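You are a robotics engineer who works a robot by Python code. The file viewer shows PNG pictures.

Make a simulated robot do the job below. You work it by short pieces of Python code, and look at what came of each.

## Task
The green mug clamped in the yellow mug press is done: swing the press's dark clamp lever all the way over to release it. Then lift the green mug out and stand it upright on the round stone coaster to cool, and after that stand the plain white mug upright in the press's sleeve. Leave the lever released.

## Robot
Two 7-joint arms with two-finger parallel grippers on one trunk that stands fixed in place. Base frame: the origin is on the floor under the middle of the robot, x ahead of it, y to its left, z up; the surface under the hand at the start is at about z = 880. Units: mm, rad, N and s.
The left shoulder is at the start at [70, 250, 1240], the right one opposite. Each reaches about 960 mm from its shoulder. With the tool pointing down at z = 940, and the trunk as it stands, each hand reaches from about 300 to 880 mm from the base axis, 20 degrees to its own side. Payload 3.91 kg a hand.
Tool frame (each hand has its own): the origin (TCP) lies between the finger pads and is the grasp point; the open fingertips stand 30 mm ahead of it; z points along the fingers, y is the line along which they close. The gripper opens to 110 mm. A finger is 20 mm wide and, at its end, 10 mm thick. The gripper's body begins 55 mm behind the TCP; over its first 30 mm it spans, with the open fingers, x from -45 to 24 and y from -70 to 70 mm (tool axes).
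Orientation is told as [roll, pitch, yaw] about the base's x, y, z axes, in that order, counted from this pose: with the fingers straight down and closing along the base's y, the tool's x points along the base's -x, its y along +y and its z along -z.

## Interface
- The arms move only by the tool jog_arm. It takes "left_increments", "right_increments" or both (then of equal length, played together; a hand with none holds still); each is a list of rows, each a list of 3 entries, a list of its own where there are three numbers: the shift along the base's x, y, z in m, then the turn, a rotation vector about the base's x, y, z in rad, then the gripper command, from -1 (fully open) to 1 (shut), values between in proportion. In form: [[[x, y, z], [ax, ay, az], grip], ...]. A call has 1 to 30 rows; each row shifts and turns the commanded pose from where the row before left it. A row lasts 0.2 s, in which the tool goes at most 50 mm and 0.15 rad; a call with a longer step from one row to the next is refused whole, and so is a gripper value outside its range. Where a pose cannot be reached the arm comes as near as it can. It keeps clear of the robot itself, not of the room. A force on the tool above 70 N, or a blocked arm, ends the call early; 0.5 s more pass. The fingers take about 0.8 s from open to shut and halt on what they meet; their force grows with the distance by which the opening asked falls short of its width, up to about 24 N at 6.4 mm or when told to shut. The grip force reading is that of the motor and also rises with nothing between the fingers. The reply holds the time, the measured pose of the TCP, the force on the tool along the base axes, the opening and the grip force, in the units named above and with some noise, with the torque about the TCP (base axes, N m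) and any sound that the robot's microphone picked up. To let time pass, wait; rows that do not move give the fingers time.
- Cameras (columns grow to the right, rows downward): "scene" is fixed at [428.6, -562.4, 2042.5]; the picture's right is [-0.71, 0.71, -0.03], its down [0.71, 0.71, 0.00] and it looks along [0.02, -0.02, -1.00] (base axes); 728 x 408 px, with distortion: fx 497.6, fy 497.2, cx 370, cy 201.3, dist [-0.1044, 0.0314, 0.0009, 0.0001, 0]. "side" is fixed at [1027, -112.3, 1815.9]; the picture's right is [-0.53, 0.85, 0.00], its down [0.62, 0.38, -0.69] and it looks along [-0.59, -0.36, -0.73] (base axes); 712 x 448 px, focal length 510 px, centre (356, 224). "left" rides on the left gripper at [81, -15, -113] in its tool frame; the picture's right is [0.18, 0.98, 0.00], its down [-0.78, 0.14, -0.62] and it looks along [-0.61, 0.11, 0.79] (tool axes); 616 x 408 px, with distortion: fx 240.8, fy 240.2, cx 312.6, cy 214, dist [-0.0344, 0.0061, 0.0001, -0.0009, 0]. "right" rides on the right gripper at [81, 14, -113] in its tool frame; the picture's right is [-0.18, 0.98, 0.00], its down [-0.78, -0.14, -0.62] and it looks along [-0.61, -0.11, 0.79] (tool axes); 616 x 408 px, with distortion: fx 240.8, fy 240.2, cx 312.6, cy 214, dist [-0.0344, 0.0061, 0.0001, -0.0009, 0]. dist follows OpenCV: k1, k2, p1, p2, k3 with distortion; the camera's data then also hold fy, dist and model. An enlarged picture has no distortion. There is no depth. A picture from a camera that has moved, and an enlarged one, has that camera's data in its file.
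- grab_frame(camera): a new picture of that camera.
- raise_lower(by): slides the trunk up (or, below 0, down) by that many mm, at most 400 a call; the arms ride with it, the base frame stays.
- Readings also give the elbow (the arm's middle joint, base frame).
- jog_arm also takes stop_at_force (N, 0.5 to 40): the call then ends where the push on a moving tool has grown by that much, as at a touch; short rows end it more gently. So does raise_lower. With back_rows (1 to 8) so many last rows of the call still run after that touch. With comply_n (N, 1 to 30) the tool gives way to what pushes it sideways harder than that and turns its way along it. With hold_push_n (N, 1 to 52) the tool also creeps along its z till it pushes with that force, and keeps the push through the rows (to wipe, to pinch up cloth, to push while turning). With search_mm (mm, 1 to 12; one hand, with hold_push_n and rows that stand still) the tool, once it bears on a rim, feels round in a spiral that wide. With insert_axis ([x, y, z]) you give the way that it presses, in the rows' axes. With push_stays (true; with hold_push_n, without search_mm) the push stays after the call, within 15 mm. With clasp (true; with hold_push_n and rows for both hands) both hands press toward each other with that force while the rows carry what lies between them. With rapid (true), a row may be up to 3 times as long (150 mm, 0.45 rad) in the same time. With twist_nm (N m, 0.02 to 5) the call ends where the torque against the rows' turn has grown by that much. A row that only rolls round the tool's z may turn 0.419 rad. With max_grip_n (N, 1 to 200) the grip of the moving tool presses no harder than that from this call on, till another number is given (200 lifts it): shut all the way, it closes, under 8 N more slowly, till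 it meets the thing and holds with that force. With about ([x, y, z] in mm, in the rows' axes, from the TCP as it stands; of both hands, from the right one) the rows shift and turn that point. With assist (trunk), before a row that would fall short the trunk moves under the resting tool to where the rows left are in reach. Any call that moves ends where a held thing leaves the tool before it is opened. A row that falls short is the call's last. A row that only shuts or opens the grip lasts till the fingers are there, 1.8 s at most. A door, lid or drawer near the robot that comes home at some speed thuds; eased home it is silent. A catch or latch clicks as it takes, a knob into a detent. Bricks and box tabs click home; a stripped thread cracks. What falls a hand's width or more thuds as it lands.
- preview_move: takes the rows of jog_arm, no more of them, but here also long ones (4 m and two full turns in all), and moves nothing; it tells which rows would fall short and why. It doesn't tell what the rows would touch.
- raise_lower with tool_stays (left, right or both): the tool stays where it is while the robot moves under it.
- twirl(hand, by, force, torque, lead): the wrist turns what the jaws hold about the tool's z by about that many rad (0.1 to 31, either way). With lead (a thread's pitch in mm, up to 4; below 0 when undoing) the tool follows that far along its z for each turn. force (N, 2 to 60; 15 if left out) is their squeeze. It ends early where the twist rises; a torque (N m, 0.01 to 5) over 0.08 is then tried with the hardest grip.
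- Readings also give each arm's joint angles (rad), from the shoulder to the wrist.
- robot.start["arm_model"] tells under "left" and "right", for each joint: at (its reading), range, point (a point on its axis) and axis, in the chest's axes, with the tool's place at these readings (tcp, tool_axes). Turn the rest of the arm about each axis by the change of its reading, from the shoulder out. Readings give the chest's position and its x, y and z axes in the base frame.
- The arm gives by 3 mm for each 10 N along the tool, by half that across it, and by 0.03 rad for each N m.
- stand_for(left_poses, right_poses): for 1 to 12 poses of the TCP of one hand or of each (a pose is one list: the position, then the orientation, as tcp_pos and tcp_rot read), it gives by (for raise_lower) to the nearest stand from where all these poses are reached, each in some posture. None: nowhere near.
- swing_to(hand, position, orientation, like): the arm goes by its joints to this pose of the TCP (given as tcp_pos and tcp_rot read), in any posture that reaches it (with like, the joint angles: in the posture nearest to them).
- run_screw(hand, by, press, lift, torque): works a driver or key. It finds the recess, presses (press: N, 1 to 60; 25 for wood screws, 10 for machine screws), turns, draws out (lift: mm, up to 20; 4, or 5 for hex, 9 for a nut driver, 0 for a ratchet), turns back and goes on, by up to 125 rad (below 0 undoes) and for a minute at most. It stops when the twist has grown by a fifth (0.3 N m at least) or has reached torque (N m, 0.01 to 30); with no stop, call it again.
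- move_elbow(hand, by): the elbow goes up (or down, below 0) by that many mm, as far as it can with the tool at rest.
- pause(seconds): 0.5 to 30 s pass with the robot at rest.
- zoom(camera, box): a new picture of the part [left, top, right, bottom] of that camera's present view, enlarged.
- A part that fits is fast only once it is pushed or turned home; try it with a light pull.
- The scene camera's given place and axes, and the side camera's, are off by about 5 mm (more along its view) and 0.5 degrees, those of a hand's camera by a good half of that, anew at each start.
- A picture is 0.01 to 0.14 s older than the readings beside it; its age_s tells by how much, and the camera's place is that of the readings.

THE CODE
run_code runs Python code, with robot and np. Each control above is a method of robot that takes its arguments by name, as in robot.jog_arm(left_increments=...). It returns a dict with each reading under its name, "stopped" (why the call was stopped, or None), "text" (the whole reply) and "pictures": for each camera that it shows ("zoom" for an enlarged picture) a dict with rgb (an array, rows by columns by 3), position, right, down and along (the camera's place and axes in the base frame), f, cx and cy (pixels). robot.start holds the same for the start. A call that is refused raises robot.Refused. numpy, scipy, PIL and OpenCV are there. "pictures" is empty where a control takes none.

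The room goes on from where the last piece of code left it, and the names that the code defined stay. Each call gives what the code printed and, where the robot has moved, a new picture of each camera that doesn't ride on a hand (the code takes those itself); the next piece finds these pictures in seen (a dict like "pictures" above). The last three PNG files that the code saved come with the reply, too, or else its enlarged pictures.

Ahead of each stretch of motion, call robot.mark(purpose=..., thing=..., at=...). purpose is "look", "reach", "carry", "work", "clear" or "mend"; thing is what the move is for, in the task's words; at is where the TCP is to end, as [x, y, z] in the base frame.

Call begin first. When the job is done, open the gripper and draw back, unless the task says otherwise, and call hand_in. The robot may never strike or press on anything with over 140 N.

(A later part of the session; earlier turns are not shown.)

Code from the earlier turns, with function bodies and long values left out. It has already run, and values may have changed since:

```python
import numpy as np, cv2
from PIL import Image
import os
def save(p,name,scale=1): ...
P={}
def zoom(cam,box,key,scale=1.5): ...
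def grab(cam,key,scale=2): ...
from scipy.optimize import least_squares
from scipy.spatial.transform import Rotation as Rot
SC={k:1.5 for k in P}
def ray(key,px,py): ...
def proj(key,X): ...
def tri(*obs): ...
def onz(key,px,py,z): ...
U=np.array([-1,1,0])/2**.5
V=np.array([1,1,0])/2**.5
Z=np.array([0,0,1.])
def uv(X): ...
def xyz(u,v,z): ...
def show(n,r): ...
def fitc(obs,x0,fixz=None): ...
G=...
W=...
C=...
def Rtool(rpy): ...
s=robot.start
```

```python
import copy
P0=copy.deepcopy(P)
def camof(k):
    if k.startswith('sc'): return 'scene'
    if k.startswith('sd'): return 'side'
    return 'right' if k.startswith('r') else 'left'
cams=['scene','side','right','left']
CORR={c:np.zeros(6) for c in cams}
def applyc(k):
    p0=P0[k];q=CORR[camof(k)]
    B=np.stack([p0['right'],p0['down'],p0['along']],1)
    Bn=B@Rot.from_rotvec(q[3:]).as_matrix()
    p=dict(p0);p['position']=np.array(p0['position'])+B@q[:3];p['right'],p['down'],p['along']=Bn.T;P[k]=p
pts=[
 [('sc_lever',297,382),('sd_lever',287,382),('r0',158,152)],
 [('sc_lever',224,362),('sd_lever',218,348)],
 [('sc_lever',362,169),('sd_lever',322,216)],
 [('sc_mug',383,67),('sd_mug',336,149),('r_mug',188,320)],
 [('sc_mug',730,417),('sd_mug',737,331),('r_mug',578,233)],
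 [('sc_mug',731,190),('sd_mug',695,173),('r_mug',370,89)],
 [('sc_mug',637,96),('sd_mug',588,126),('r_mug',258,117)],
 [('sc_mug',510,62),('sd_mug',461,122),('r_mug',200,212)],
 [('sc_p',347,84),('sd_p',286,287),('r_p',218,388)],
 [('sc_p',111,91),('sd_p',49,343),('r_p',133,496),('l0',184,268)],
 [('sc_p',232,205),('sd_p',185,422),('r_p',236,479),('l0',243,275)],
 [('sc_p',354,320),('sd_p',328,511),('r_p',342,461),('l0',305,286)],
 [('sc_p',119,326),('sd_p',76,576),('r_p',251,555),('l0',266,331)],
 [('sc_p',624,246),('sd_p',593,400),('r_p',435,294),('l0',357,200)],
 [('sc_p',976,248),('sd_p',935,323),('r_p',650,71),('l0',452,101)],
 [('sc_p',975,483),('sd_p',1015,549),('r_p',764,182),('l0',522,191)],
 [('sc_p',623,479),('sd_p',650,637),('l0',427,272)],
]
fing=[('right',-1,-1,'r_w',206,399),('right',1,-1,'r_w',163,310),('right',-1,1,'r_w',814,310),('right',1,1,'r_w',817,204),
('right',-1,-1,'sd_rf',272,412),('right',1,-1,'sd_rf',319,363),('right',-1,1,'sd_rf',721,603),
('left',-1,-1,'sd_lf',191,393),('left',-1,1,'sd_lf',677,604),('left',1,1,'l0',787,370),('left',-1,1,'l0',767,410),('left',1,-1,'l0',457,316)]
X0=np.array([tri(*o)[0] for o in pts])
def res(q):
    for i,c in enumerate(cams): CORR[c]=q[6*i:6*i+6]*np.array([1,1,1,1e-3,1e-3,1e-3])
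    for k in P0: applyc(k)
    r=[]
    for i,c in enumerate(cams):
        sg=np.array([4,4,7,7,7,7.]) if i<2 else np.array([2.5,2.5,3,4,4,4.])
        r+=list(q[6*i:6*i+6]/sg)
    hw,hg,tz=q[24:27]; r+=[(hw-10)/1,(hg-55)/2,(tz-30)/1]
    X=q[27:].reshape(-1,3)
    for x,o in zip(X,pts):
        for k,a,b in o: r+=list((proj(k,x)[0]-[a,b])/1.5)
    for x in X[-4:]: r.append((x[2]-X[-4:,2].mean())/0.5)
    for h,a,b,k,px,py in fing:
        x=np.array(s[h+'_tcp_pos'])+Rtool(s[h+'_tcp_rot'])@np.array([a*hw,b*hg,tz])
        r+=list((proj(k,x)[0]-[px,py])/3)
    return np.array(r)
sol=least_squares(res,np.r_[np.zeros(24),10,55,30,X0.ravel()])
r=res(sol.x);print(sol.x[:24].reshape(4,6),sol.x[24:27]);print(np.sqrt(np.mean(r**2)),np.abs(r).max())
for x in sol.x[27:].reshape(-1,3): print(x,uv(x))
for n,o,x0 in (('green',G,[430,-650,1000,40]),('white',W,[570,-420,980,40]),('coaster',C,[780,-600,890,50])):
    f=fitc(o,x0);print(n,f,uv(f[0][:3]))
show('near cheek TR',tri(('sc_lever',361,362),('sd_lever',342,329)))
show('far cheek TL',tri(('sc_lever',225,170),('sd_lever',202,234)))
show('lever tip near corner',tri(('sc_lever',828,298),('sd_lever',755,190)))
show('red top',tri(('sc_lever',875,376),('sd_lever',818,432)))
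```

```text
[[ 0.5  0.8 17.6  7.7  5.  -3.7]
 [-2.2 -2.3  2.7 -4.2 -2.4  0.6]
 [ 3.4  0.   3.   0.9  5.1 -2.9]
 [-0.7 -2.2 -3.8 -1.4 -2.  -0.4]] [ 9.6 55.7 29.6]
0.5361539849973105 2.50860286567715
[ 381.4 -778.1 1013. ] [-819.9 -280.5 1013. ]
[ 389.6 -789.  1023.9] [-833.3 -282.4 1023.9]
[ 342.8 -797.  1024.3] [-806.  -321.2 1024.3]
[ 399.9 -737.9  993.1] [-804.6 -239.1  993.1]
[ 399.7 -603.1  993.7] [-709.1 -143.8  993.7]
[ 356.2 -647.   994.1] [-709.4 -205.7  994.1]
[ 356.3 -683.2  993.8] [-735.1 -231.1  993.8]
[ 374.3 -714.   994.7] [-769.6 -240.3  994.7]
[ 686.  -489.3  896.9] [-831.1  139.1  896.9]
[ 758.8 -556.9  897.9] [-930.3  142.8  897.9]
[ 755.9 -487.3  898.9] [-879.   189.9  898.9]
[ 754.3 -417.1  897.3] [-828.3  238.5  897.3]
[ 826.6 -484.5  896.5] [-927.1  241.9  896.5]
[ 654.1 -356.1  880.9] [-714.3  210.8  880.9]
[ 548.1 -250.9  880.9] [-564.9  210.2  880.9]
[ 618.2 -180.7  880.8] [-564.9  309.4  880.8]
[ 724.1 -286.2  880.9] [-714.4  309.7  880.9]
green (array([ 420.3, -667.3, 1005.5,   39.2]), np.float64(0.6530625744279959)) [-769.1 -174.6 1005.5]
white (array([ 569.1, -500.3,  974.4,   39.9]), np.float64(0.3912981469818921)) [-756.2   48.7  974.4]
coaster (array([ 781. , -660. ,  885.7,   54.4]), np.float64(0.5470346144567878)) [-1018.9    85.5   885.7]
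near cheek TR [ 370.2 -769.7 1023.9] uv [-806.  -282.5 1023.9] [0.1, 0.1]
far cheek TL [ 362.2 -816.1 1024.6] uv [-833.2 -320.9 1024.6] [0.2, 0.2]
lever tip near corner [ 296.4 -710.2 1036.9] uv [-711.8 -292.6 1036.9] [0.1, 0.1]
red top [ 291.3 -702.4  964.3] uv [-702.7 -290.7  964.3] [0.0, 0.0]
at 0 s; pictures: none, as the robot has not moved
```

```python
def reg(key,p,scale):
    P0[key]=p;SC[key]=scale;applyc(key);save(p,key+'.png',scale);return P[key]
def zoom(cam,box,key,scale=1.5): return reg(key,robot.zoom(camera=cam,box=box)['pictures']['zoom'],scale)
def grab(cam,key,scale=2): return reg(key,robot.grab_frame(camera=cam)['pictures'][cam],scale)
reg('sc0',s['pictures']['scene'],1);reg('sd0',s['pictures']['side'],1)
os.remove('sc0.png');os.remove('sd0.png')
show('shelf front corner',tri(('sc0',207,396),('sd0',171,177)))
show('shelf back corner',tri(('sc0',73,390),('sd0',7,198)))
print('wall',uv(onz('sc0',211,280,881)),uv(onz('sd0',153,350,881)))
print('bench front',uv(onz('sc0',475,280,881)),uv(onz('sd0',440,310,881)))
print('jar',uv(tri(('sc0',261,58),('sd0',203,179))[0]))
from PIL import ImageDraw
def overlay(key,polys,name=None):
    p=P[key];sc=SC[key];im=Image.fromarray(p['rgb']);im=im.resize((int(im.width*sc),int(im.height*sc)),Image.LANCZOS);d=ImageDraw.Draw(im)
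    for pl,col in polys:
        q=proj(key,np.array(pl))
        if len(q)>1: d.line([tuple(a) for a in q],fill=col,width=1)
        else: d.ellipse([q[0,0]-3,q[0,1]-3,q[0,0]+3,q[0,1]+3],outline=col)
    im.save(name or key+'_o.png')
def box(H,phi,r0,r1,hw,ht):
    a=np.cos(phi)*U+np.sin(phi)*Z;n=-np.sin(phi)*U+np.cos(phi)*Z;out=[]
    for sv in(-1,1): out.append(([H+a*r+n*t+V*sv*hw for r,t in((r0,-ht),(r1,-ht),(r1,ht),(r0,ht),(r0,-ht))],'red'))
    for r in(r0,r1):
        for t in(-ht,ht): out.append(([H+a*r+n*t+V*sv*hw for sv in(-1,1)],'red'))
    return out
H=xyz(-819.9,-301.6,1013)
pl=box(H,np.radians(10),-7,115,14.5,9)+[([H-V*21,H+V*21],'cyan'),([xyz(-833.3,-282.4,1024),xyz(-833.3,-282.4,1000),xyz(-806,-282.4,1000),xyz(-806,-282.4,1024)],'lime')]
zoom('right',[0,0,150,110],'r_lev')
for k in('sc_lever','sd_lever','r_lev'): overlay(k,pl)
```

```text
shelf front corner [ 755.7 -542.7 1415.3] uv [-918.1  150.6 1415.3] [0.9, 0.9]
shelf back corner [ 880.6 -669.9 1418.8] uv [-1096.4   148.9  1418.8] [0.7, 0.7]
wall [-1097.3    87.2   881. ] [-1092.7    34.4   881. ]
bench front [-482.6   81.9  881. ] [-489.1   77.1  881. ]
jar [-970.3 -420.2  928.3]
at 0 s; pictures: sc_lever_o.png, sd_lever_o.png, r_lev_o.png
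```

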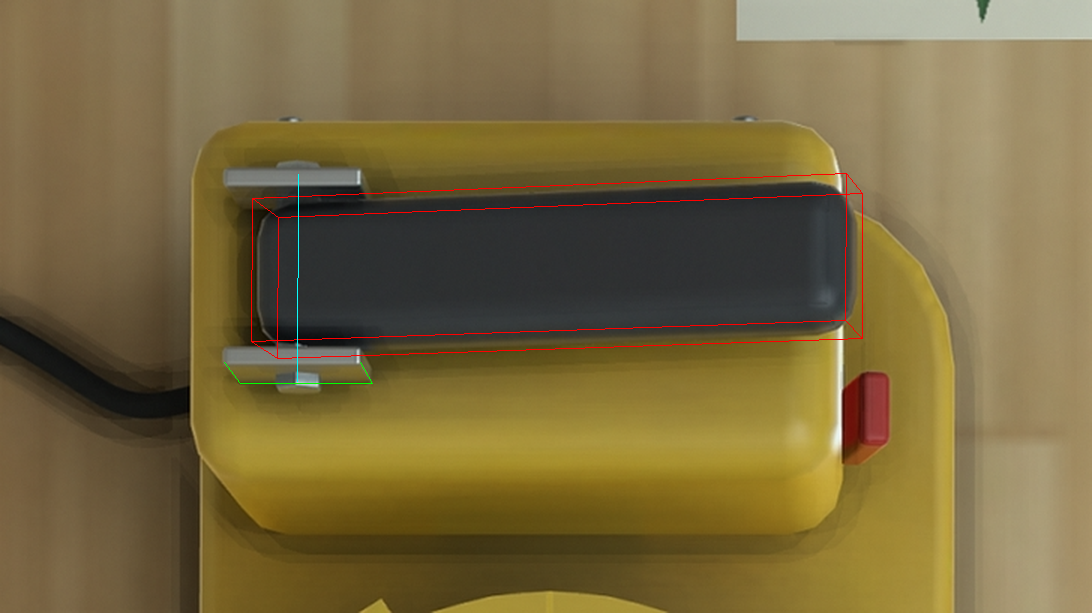

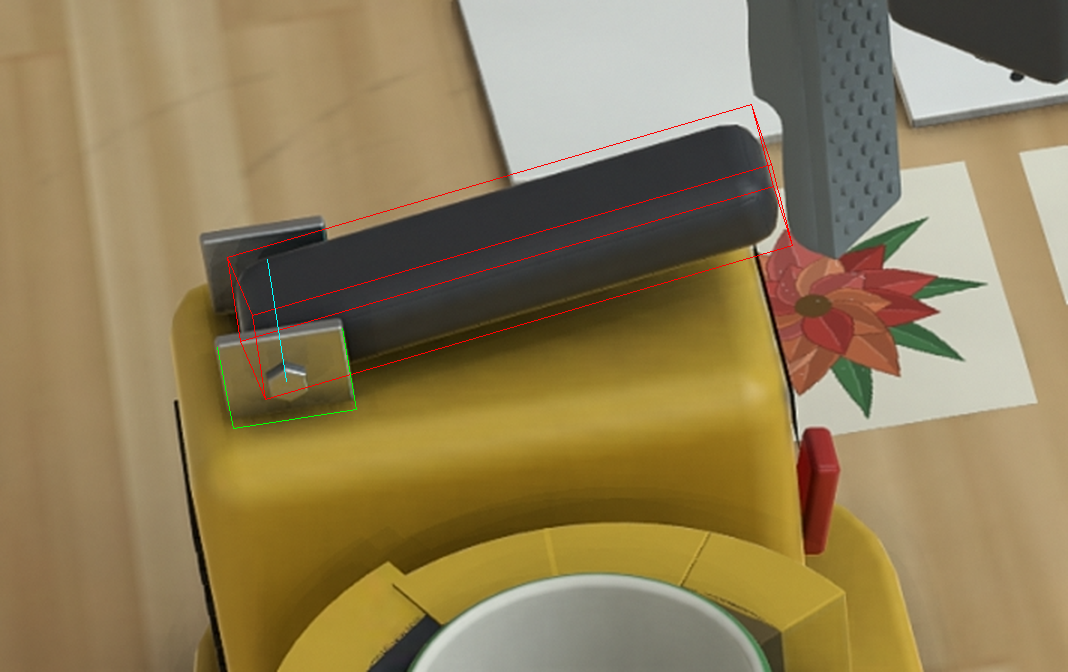

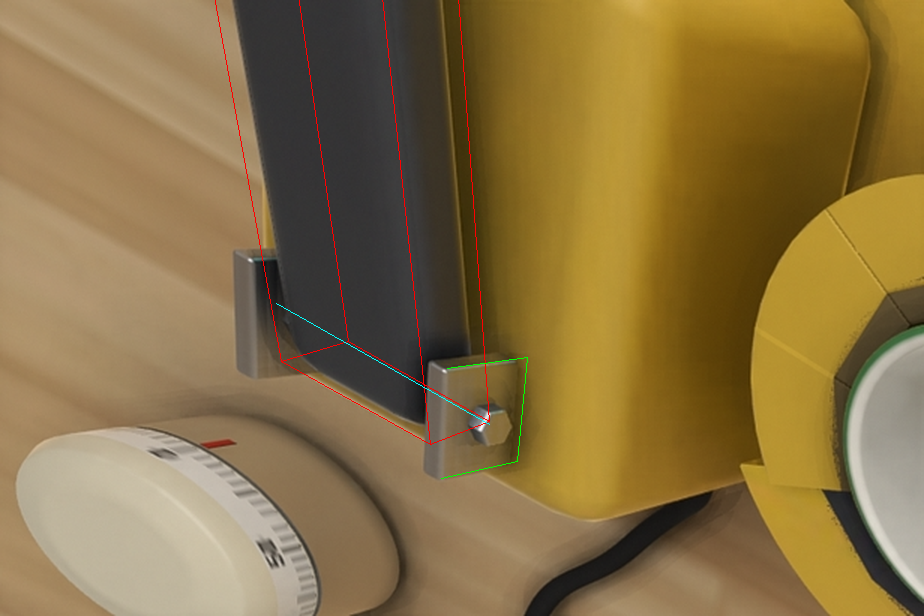

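```python
os.chdir(os.getcwd())
def Rpsi(psi_deg,yaw_deg=-45):
    # tool leaning: wrist lies psi above the horizontal, toward the robot side of the heading yaw
    return Rot.from_euler('z',yaw_deg,degrees=True).as_matrix()@Rot.from_euler('y',-(90-psi_deg),degrees=True).as_matrix()@np.diag([-1.,1,-1])
def rpy(Rm): return Rot.from_matrix(Rm@np.diag([-1.,1,-1])).as_euler('xyz')
def gv(w): return float(np.clip(1-2*w/110,-1,1))
def rows_from(poses,grips):
    out=[]
    for i in range(1,len(poses)):
        d=(poses[i][0]-poses[i-1][0])/1000; a=Rot.from_matrix(poses[i][1]@poses[i-1][1].T).as_rotvec()
        out.append([d.tolist(),a.tolist(),float(grips[i-1] if hasattr(grips,'__len__') else grips)])
    return out
def ease(n,ramp=0.25):
    t=(np.arange(n)+0.5)/n; v=np.minimum(1,np.minimum(t,1-t)/ramp); return np.r_[0,np.cumsum(v)/v.sum()]
def bez(ctrl,t):
    c=[np.array(x,float) for x in ctrl]
    while len(c)>1: c=[(1-t)*a+t*b for a,b in zip(c[:-1],c[1:])]
    return c[0]
def path(ctrl,R0,R1,n,rs=(0,1),ramp=0.25):
    tt=np.linspace(0,1,400);Q=np.array([bez(ctrl,t) for t in tt]);L=np.r_[0,np.cumsum(np.linalg.norm(np.diff(Q,axis=0),axis=1))]
    rv=Rot.from_matrix(R1@R0.T).as_rotvec();out=[]
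    for e in ease(n,ramp):
        p=np.array([np.interp(e*L[-1],L,Q[:,j]) for j in range(3)]);k=np.clip((e-rs[0])/(rs[1]-rs[0]),0,1)
        out.append((p,Rot.from_rotvec(rv*k).as_matrix()@R0))
    return out
def chk(rows): return len(rows),round(max(np.linalg.norm(r[0]) for r in rows)*1000,1),round(max(np.linalg.norm(r[1]) for r in rows),3)
def meas(r): return np.array(r['right_tcp_pos']),Rtool(r['right_tcp_rot'])
def rep(r):
    p,Rm=meas(r);np.set_printoptions(precision=2)
    print('t',r['clock'],'stopped',r['stopped'],'| uv',uv(p),'rot',r['right_tcp_rot'],'| F uv',uv(r['right_contact_force']),'M uv',uv(r['right_moment']),'| w',r['right_grip_width'],r['right_grasp_force'],'| q',r['right_joint angles'],'elbow',r['right_elbow'],'chest',r.get('chest position'))
    for l in r['text'].split('\n'):
        if not l.startswith(('left_','right_','clock','chest','trunk')): print('   ',l)
RG=98;GA=14
def lev(phi,psi):
    Rm=Rpsi(psi);f=np.radians(phi);return H+RG*(np.cos(f)*U+np.sin(f)*Z)-GA*Rm[:,2],Rm
def psi_of(phi): return 45+40*np.tanh((phi-10)/40)
p0,R0=meas(s)
pg,Rg=lev(10,45);pre=pg-55*Rg[:,2]
print(pg,pre,uv(pg),Rg[:,2])
app=path([p0,pre-90*Rg[:,2],pre],R0,Rg,14)
rows=rows_from(app,gv(60));print(chk(rows))
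seq=app+[(pg,Rg)]+[lev(f,psi_of(f)) for f in range(20,170,10)]
print(robot.preview_move(right_increments=rows_from(seq,0))['text'])
for psi in(75,70,65,60):
    Rm=Rpsi(psi,-35);tip=np.array([781,-660,888+86.]);p=tip-30*Rm[:,2]
    print(psi,robot.stand_for(right_poses=[list(p)+list(rpy(Rm))])['text'])
```

```text
[ 291.2 -717.8 1039.9] [ 263.7 -690.3 1078.8] [-713.5 -301.6 1039.9] [ 0.5 -0.5 -0.7]
(14, np.float64(33.6), np.float64(0.104))
every row is in reach
75 by: None
70 by: None
65 by: 0.0
60 by: 0.0
at 0 s; pictures: scene, side
```

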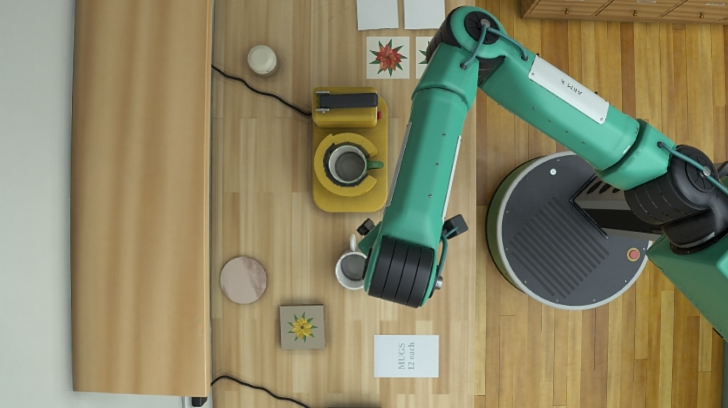

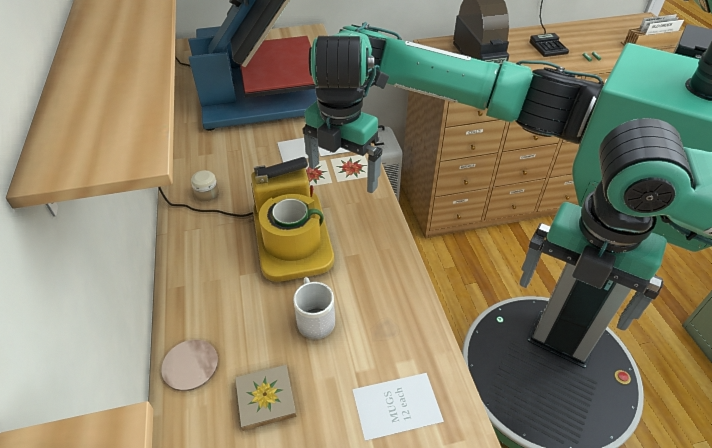

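```python
robot.mark(purpose='reach',thing='dark clamp lever',at=pg.tolist())
r=robot.jog_arm(right_increments=rows);rep(r);cmd=app[-1];print(uv(cmd[0]),rpy(cmd[1]))
grab('right','r1');zoom('right',[200,110,430,270],'r1z')
overlay('r1z',box(H,np.radians(10),-7,114,14,9)+[([H-V*21,H+V*21],'cyan'),([xyz(-833.3,-282.4,1024),xyz(-806,-282.4,1024),xyz(-806,-282.4,1003)],'lime'),([xyz(-833.3,-321,1024),xyz(-806,-321,1024),xyz(-806,-321,1003)],'lime')])
```

```text
t 3.9 stopped None | uv [-673.52 -300.31 1080.3 ] rot [-0.004, -0.782, -0.782] | F uv [0.  0.  0.1] M uv [0.02 0.02 0.05] | w 59.9 0.0 | q [2.073, 2.419, -1.789, 2.29, -2.25, 1.274, -2.491] elbow [-181.2, -527.9, 1099.7] chest [3.2, -2.5, 1241.8]
    right joints allow a turn about the tool's z of: [5.76, -1.92]
[-674.6  -301.6  1078.81] [-0.   -0.79 -0.79]
at 4 s; pictures: scene, side, r1.png, r1z.png, r1z_o.png
```

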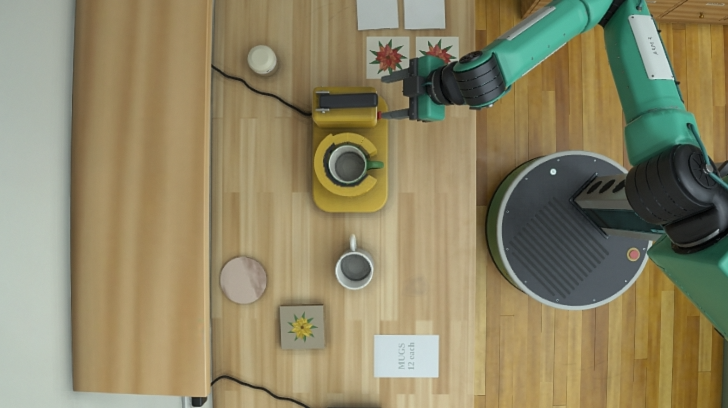

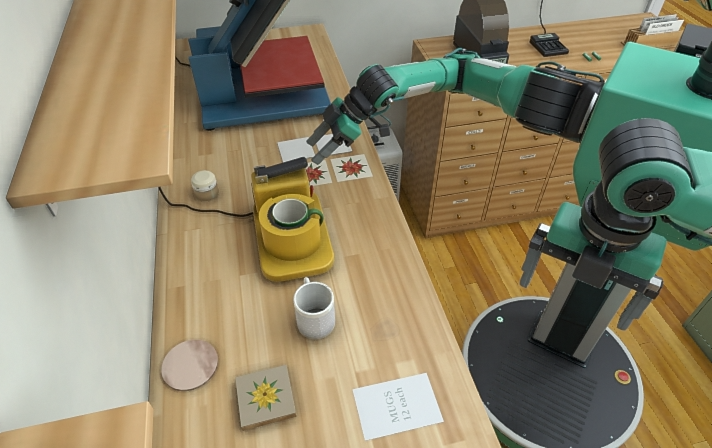

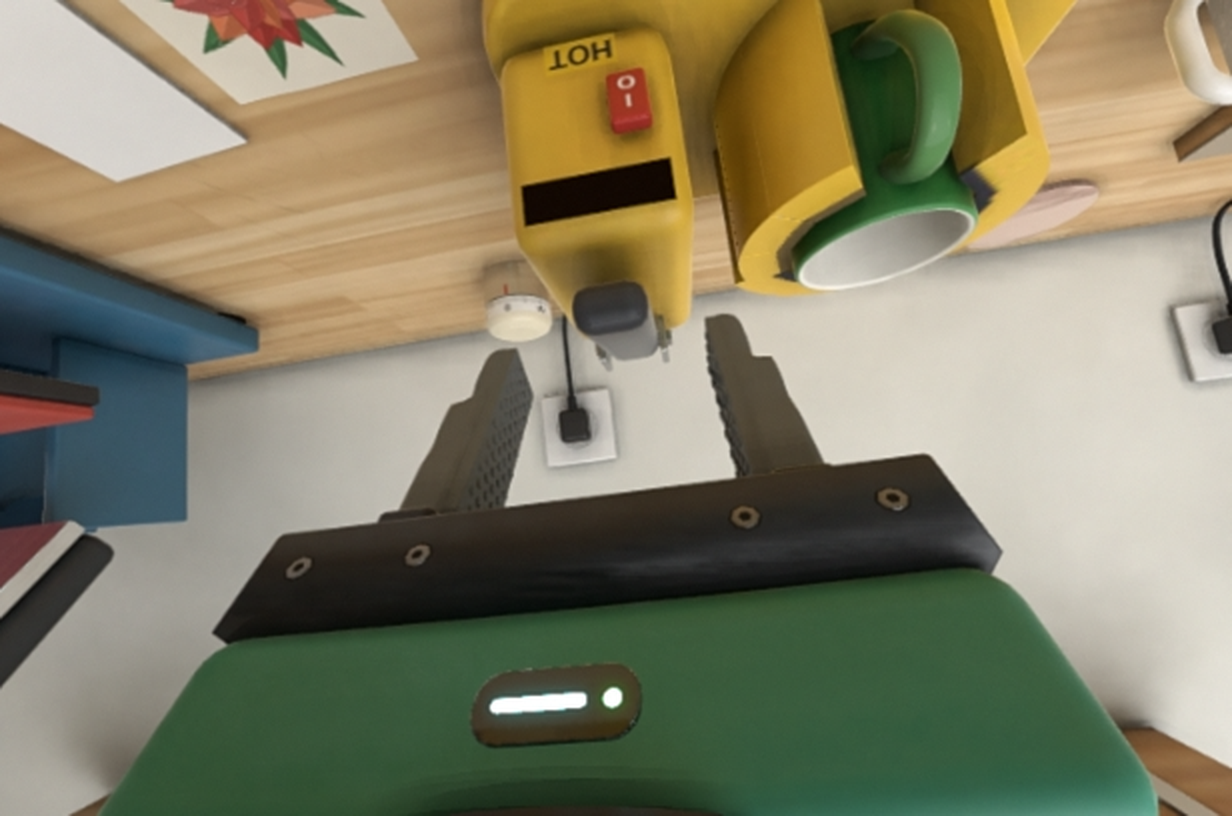

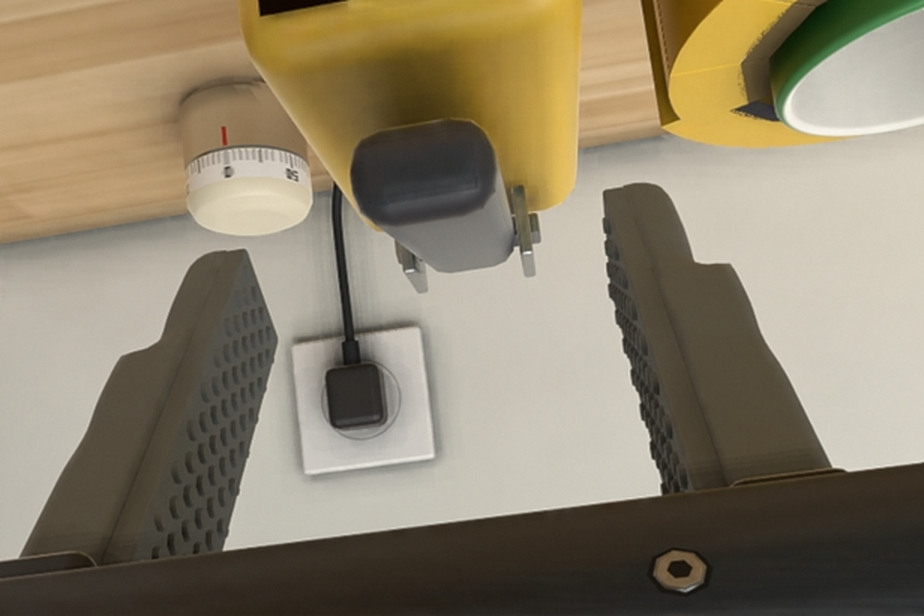

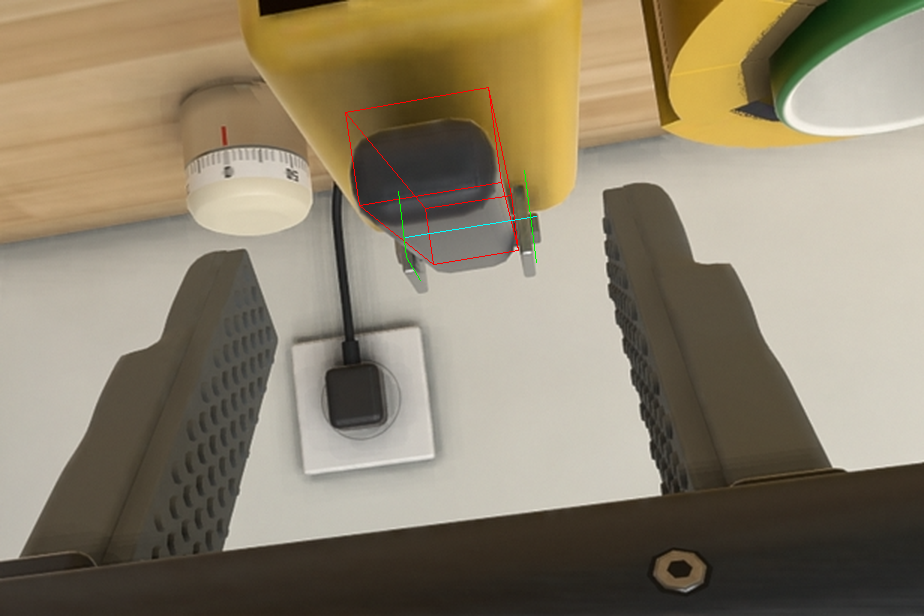

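```python
r1=r
zoom('scene',[365,50,455,130],'sc_f1');zoom('side',[290,110,370,175],'sd_f1');zoom('right',[340,0,550,160],'r1m')
c=onz('sc0',523,18,0);print(uv(c),uv(onz('sd0',427,237,0)))
for z in (800,850,900,950,1000): print(z,proj('sd0',c+Z*z), uv(onz('sd0',484,58,z)))
print(uv(np.array(r['right_elbow'])))
```

```text
[-111.83 -866.39    0.  ] [-110.19 -862.      0.  ]
800 [[448.01  89.5 ]] [  105.13 -1048.01   800.  ]
850 [[449.82  77.19]] [  60.23 -964.76  850.  ]
900 [[451.7   64.39]] [  15.32 -881.51  900.  ]
950 [[453.67  51.05]] [ -29.58 -798.26  950.  ]
1000 [[455.72  37.14]] [ -74.49 -715.01 1000.  ]
[-245.15 -501.41 1099.7 ]
at 4 s; pictures: sc_f1.png, sd_f1.png, r1m.png
```

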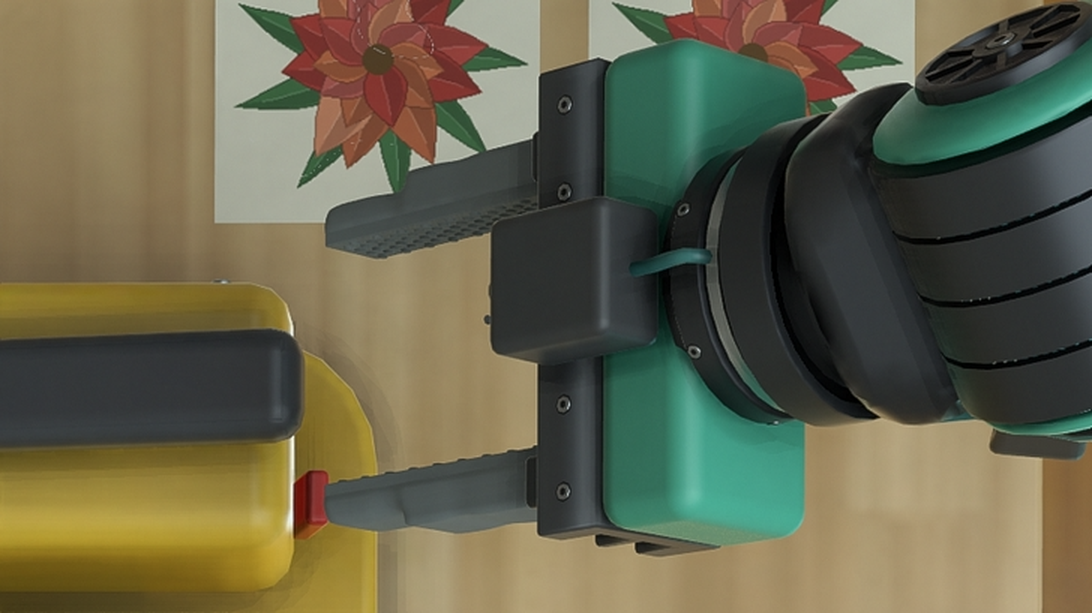

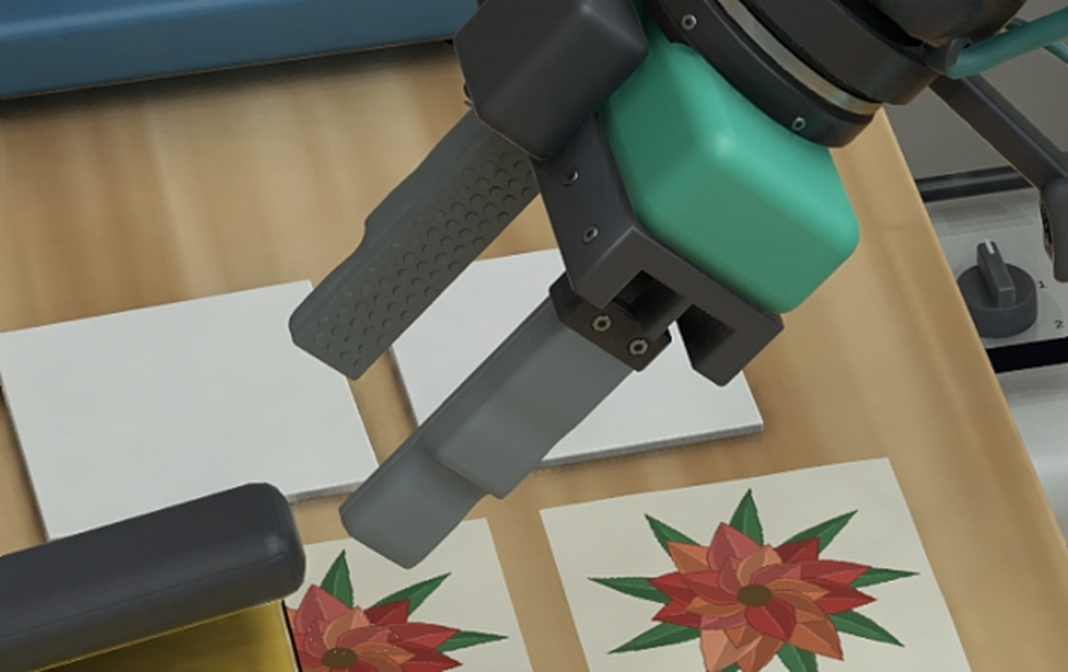

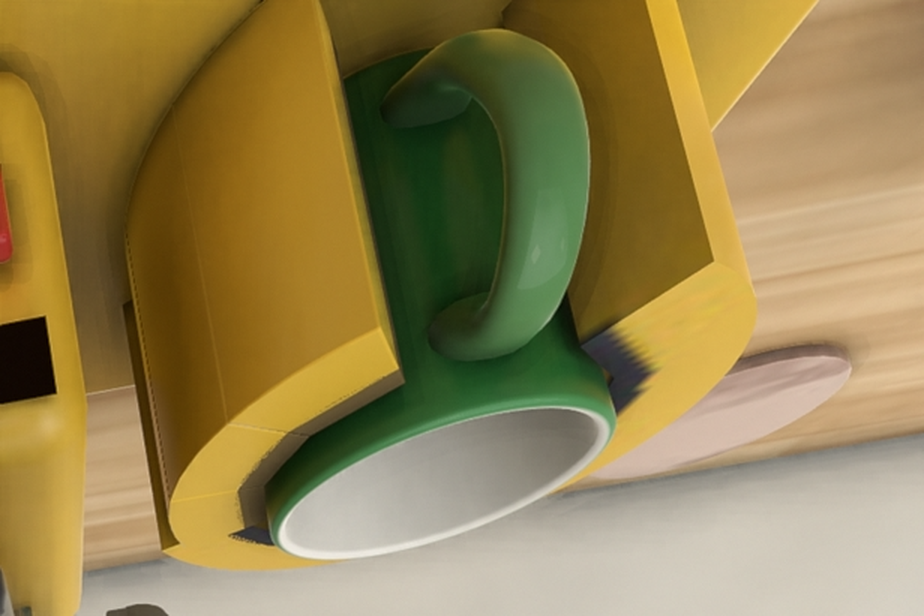

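```python
pts[3].append(('r1m',163,549)); pts[4].append(('r1m',714,262)); pts[5].append(('r1m',380,326)); pts[6].append(('r1m',224,425)); pts[7].append(('r1m',170,500))
pts[0].append(('r1z',537,228))
pts[1].append(('r1z',533,276))
pts.insert(0,[('sc_f1',378,59),('sd_f1',339,657)])
pts.insert(0,[('sc_f1',540,222),('sd_rf',426,527),('r1',417,60)])
pts.insert(0,[('sc_f1',215,222),('r1',241,104)])
ST={'s':s,'r1':r1}
fing=[(h,'s',a,b,k,x,y) for h,a,b,k,x,y in fing]+[('right','r1',1,-1,'r1z',245,250),('right','r1',-1,-1,'r1z',277,337),('right','r1',1,1,'r1z',604,191),
 ('right','r1',-1,-1,'sc_f1',326,248),('right','r1',1,-1,'sc_f1',385,258),('right','r1',-1,1,'sc_f1',325,484),
 ('right','r1',-1,-1,'sd_f1',293,343),('right','r1',1,-1,'sd_f1',355,379),('right','r1',-1,1,'sd_f1',340,510)]
# screws on the -x face of the gripper body: (state,key,px,py,side,outer)
scr=[('right','r1','sc_f1',564,104,-1,1),('right','r1','sc_f1',564,191,-1,0),('right','r1','sc_f1',563,404,1,0),('right','r1','sc_f1',563,492,1,1),
('right','r1','sd_f1',572,177,1,0),('right','r1','sd_f1',590,234,1,1),
('right','s','sd_rf',237,99,-1,1),('right','s','sd_rf',547,218,1,0),('right','s','sd_rf',643,254,1,1),
('left','s','sd_lf',322,191,-1,1),('left','s','sd_lf',421,232,-1,0),('left','s','sd_lf',673,333,1,0),('left','s','sd_lf',782,377,1,1)]
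scr2=[('right','s','r0',299,567,-1,1),('right','s','r0',418,554,-1,0),('right','s','r0',745,517,1,0),('right','s','r0',892,498,1,1),
('left','s','l0',349,505,-1,1),('left','s','l0',486,522,-1,0),('left','s','l0',789,557,1,0),('left','s','l0',899,568,1,1)]
used=sorted({o[0] for p in pts for o in p}|{f[4] for f in fing}|{f[2] for f in scr+scr2})
X0=np.array([tri(*o)[0] for o in pts])
def res(q):
    for i,c in enumerate(cams): CORR[c]=q[6*i:6*i+6]*np.array([1,1,1,1e-3,1e-3,1e-3])
    for k in used: applyc(k)
    r=[]
    for i,c in enumerate(cams):
        sg=np.array([4,4,12,7,7,7.]) if i<2 else np.array([2.5,2.5,4,4,4,4.])
        r+=list(q[6*i:6*i+6]/sg)
    hw,hg,tz,sx,sy0,sy1,sz=q[24:31]; r+=[(hw-10)/1,(hg)/2,(tz-30)/0.5]
    X=q[31:].reshape(-1,3)
    for x,o in zip(X,pts):
        for k,a,b in o: r+=list((proj(k,x)[0]-[a,b])/2)
    for x in list(X[-4:])+list(X[:3]): r.append((x[2]-X[-4:,2].mean())/0.7)
    for h,st,a,b,k,px,py in fing:
        t=ST[st];x=np.array(t[h+'_tcp_pos'])+Rtool(t[h+'_tcp_rot'])@np.array([a*hw,b*(hg+t[h+'_grip_width']/2),tz])
        r+=list((proj(k,x)[0]-[px,py])/4)
    for sg,L in((-1,scr),(1,scr2)):
      for h,st,k,px,py,sd,o in L:
        t=ST[st];x=np.array(t[h+'_tcp_pos'])+Rtool(t[h+'_tcp_rot'])@np.array([sg*sx,sd*(sy1 if o else sy0),sz])
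        r+=list((proj(k,x)[0]-[px,py])/3)
    return np.array(r)
sol=least_squares(res,np.r_[sol.x[:24],10,0.5,30,24,28,50,-63,X0.ravel()],loss='soft_l1')
rr=res(sol.x);print(sol.x[:24].reshape(4,6),sol.x[24:31]);print(np.sqrt(np.mean(rr**2)),np.abs(rr).max(),np.argsort(-np.abs(rr))[:6],len(rr))
for k in P0: applyc(k)
for x in sol.x[31:].reshape(-1,3): print(x,uv(x))
for n,o,x0 in (('green',G,[430,-650,1000,40]),('white',W,[570,-420,980,40]),('coaster',C,[780,-600,890,50])):
    f=fitc(o,x0);print(n,f,uv(f[0][:3]))
show('lever tip near corner',tri(('sc_lever',828,298),('sd_lever',755,190)))
```

```text
[[ 0.73 -2.57 16.21  4.98  5.74 -7.33]
 [-2.17  1.8   2.6   2.05 -1.82 -3.6 ]
 [ 3.25  0.68 -0.36  1.3   7.53 -4.94]
 [-0.74 -1.48 -7.09 -0.99 -0.33 -0.38]] [  9.63   1.18  28.21  24.53  25.16  45.88 -66.08]
9.503113277623553 90.46827774838039 [ 29  36  32 172  30  31] 258
[ 248.35 -790.78  885.41] [-734.77 -383.56  885.41]
[ 216.6  -694.11  925.64] [-643.97 -337.65  925.64]
[ 178.16 -790.44  884.97] [-684.91 -432.95  884.97]
[ 381.23 -777.48 1016.63] [-819.33 -280.19 1016.63]
[ 389.26 -788.49 1027.48] [-832.8  -282.3  1027.48]
[ 342.67 -796.56 1027.95] [-805.56 -320.94 1027.95]
[ 399.19 -737.54  996.22] [-803.79 -239.25  996.22]
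[ 398.53 -602.69  996.59] [-707.97 -144.36  996.59]
[ 355.1  -646.96  996.72] [-708.57 -206.37  996.72]
[ 355.39 -683.36  997.07] [-734.51 -231.91  997.07]
[ 373.34 -714.1   997.22] [-768.93 -240.95  997.22]
[ 684.37 -487.89  899.82] [-828.91  138.93  899.82]
[ 757.16 -555.07  900.9 ] [-927.89  142.9   900.9 ]
[ 754.15 -485.61  901.87] [-876.64  189.88  901.87]
[ 752.41 -415.42  900.11] [-825.78  238.29  900.11]
[ 824.77 -482.54  899.65] [-924.4   242.    899.65]
[ 652.04 -355.    885.11] [-712.08  210.04  885.11]
[ 545.78 -250.39  885.21] [-562.98  208.88  885.21]
[ 615.74 -180.15  885.11] [-562.78  308.01  885.11]
[ 721.88 -285.05  885.16] [-712.01  308.89  885.16]
green (array([ 419.4 , -667.01, 1008.22,   39.24]), np.float64(0.6505196840615046)) [-768.21 -175.08 1008.22]
white (array([ 567.73, -499.47,  976.84,   39.89]), np.float64(0.3831406970290123)) [-754.63   48.27  976.84]
coaster (array([ 779.67, -657.91,  888.66,   54.34]), np.float64(0.5630034787207873)) [-1016.53    86.1    888.66]
lever tip near corner [ 296.07 -710.21 1040.66] uv [-711.55 -292.85 1040.66] [0.1, 0.1]
at 4 s; pictures: none, as the robot has not moved
```

```python
pts[0]=[('sc_f1',215,222),('r1',417,60)]
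pts[1]=[('sc_f1',540,222),('sd_rf',426,527)]
X0=np.array([tri(*o)[0] for o in pts])
sol=least_squares(res,np.r_[sol.x[:31],X0.ravel()],loss='soft_l1')
rr=res(sol.x);print(sol.x[:24].reshape(4,6),sol.x[24:31]);print(np.sqrt(np.mean(rr**2)),np.abs(rr).max(),np.argsort(-np.abs(rr))[:6],len(rr))
for k in P0: applyc(k)
for x in sol.x[31:].reshape(-1,3): print(x,uv(x))
for n,o,x0 in (('green',G,[430,-650,1000,40]),('white',W,[570,-420,980,40]),('coaster',C,[780,-600,890,50])):
    f=fitc(o,x0);print(n,f,uv(f[0][:3]))
show('lever tip near corner',tri(('sc_lever',828,298),('sd_lever',755,190)))
```

```text
[[-1.03  1.1  16.71  8.91  7.4  -7.  ]
 [-2.2   1.64  2.56  1.58 -1.86 -3.18]
 [ 3.41  0.71  0.61  3.51  6.52 -6.54]
 [-0.78 -1.48 -6.46  0.78 -0.11  0.51]] [  9.57   1.09  28.53  24.25  25.11  45.84 -65.51]
0.584919067186541 2.940209383396507 [ 26 125  87  52 179 197] 256
[ 247.01 -791.55  881.93] [-734.37 -385.05  881.93]
[ 176.68 -721.1   881.96] [-634.83 -384.96  881.96]
[ 176.45 -791.81  882.14] [-684.66 -435.13  882.14]
[ 381.03 -777.84 1016.01] [-819.45 -280.59 1016.01]
[ 389.05 -788.89 1026.77] [-832.93 -282.73 1026.77]
[ 342.37 -797.03 1027.11] [-805.67 -321.5  1027.11]
[ 399.   -737.92  995.63] [-803.93 -239.66  995.63]
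[ 398.4  -603.23  996.07] [-708.26 -144.84  996.07]
[ 354.94 -647.36  996.36] [-708.73 -206.77  996.36]
[ 355.23 -683.69  996.56] [-734.63 -232.25  996.56]
[ 373.17 -714.46  996.73] [-769.06 -241.33  996.73]
[ 683.98 -488.49  898.02] [-829.06  138.23  898.02]
[ 756.84 -555.81  899.01] [-928.18  142.15  899.01]
[ 753.8  -486.26  899.87] [-876.85  189.18  899.87]
[ 752.06 -416.05  897.97] [-825.98  237.6   897.97]
[ 824.48 -483.28  897.38] [-924.72  241.27  897.38]
[ 651.59 -355.49  882.06] [-712.11  209.37  882.06]
[ 545.22 -250.6   882.16] [-562.73  208.33  882.16]
[ 615.23 -180.24  882.01] [-562.48  307.59  882.01]
[ 721.46 -285.53  881.97] [-712.05  308.25  881.97]
green (array([ 419.23, -667.39, 1007.49,   39.26]), np.float64(0.6273789067839488)) [-768.36 -175.48 1007.49]
white (array([ 567.44, -499.89,  975.66,   39.9 ]), np.float64(0.38681934011586316)) [-754.72   47.77  975.66]
coaster (array([ 779.3 , -658.67,  886.87,   54.36]), np.float64(0.5088029277174859)) [-1016.8     85.3    886.87]
lever tip near corner [ 295.79 -710.55 1039.85] uv [-711.59 -293.28 1039.85] [0.2, 0.2]
at 4 s; pictures: none, as the robot has not moved
```

```python
H=xyz(-819.5,-302.0,1015.7)
pg,Rg=lev(10,45)
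pc,Rc=meas(r)
ps=path([pc,pg],Rc,Rg,5,ramp=0.3)
rows=rows_from(ps,[gv(60),gv(56),gv(50),gv(46),gv(42)])+[[[0,0,0],[0,0,0],1.0]]
r=robot.jog_arm(right_increments=rows,max_grip_n=16);rep(r);print(uv(pg))
zoom('side',[235,125,355,205],'sd_g1');zoom('scene',[300,60,440,140],'sc_g1')
```

```text
t 6.2 stopped None | uv [-713.54 -302.57 1043.8 ] rot [0.004, -0.784, -0.791] | F uv [-1.27  0.85 -0.1 ] M uv [ 0.04 -0.01 -0.02] | w 29.9 14.6 | q [2.063, 2.354, -1.911, 2.169, -2.321, 1.143, -2.45] elbow [-163.0, -547.0, 1109.2] chest [3.7, -2.9, 1241.5]
    right joints allow a turn about the tool's z of: [5.76, -1.92]
[-713.09 -302.   1042.62]
at 6 s; pictures: scene, side, sd_g1.png, sc_g1.png
```

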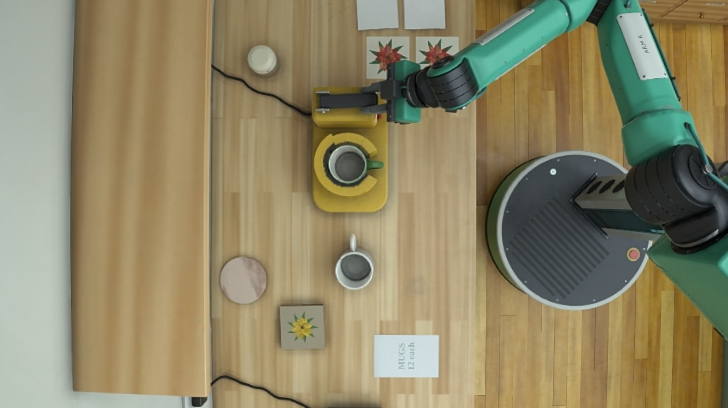

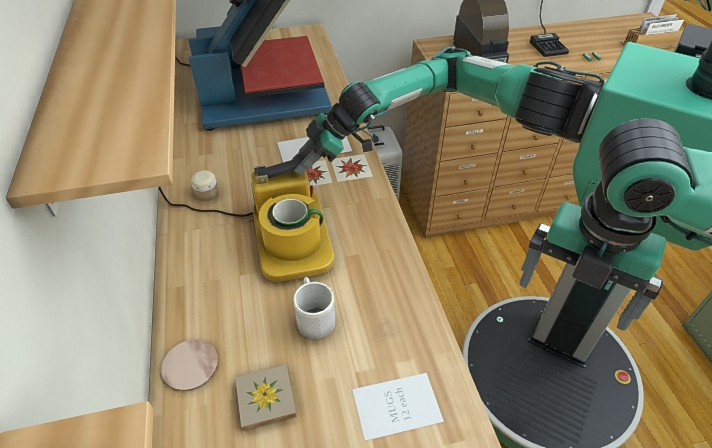

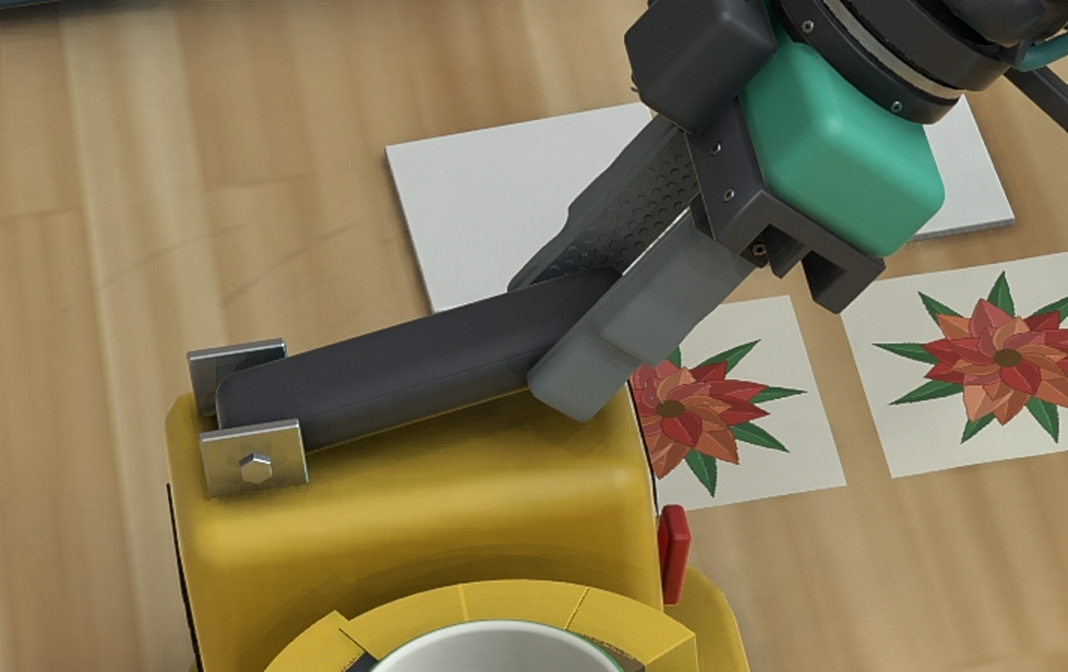

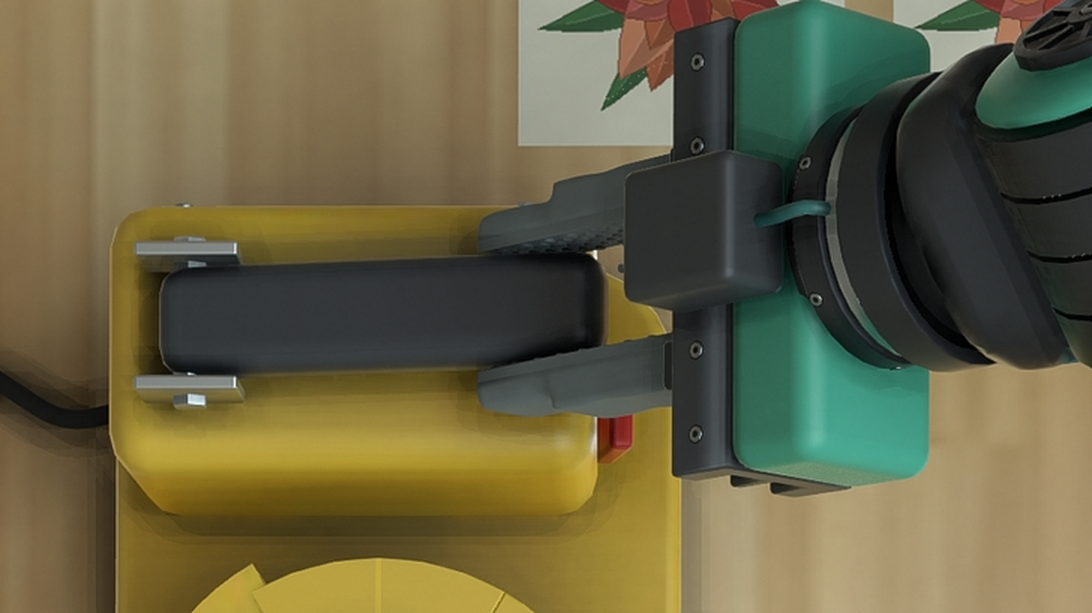

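```python
robot.mark(purpose='work',thing='dark clamp lever',at=lev(120,psi_of(120))[0].tolist())
phis=np.arange(10,75.1,2.5)
rows=rows_from([lev(f,psi_of(f)) for f in phis],1.0);print(chk(rows))
r=robot.jog_arm(right_increments=rows,stop_at_force=20,max_grip_n=200);rep(r)
def levstate(r):
    p,Rm=meas(r);g=p+GA*Rm[:,2]-H;f=np.arctan2(g[2],g@U);F=np.array(r['right_contact_force'])
    a=np.cos(f)*U+np.sin(f)*Z;n=-np.sin(f)*U+np.cos(f)*Z
    print('phi',np.degrees(f),'r',np.hypot(g[2],g@U),'Frad',F@a,'Ftan',F@n);return np.degrees(f)
levstate(r)
zoom('side',[215,80,375,230],'sd_g2');zoom('scene',[280,50,440,200],'sc_g2')
```

```text
(26, np.float64(4.8), np.float64(0.044))
t 11.9 stopped None | uv [-790.9  -302.85 1124.2 ] rot [-0.001, -0.13, -0.784] | F uv [ 6.08 -0.   -4.6 ] M uv [ 0.07  0.34 -0.03] | w 30.0 24.1 | q [1.955, 1.845, -1.635, 1.59, -1.738, 1.759, -2.639] elbow [-11.1, -639.4, 1203.5] chest [3.3, -2.7, 1238.9]
    right joints allow a turn about the tool's z of: [5.585, -0.349]
phi 74.19330859665294 r 98.33662298666304 Frad -2.7696047158373642 Ftan -7.104174105271591
at 12 s; pictures: scene, side, sd_g2.png, sc_g2.png
```

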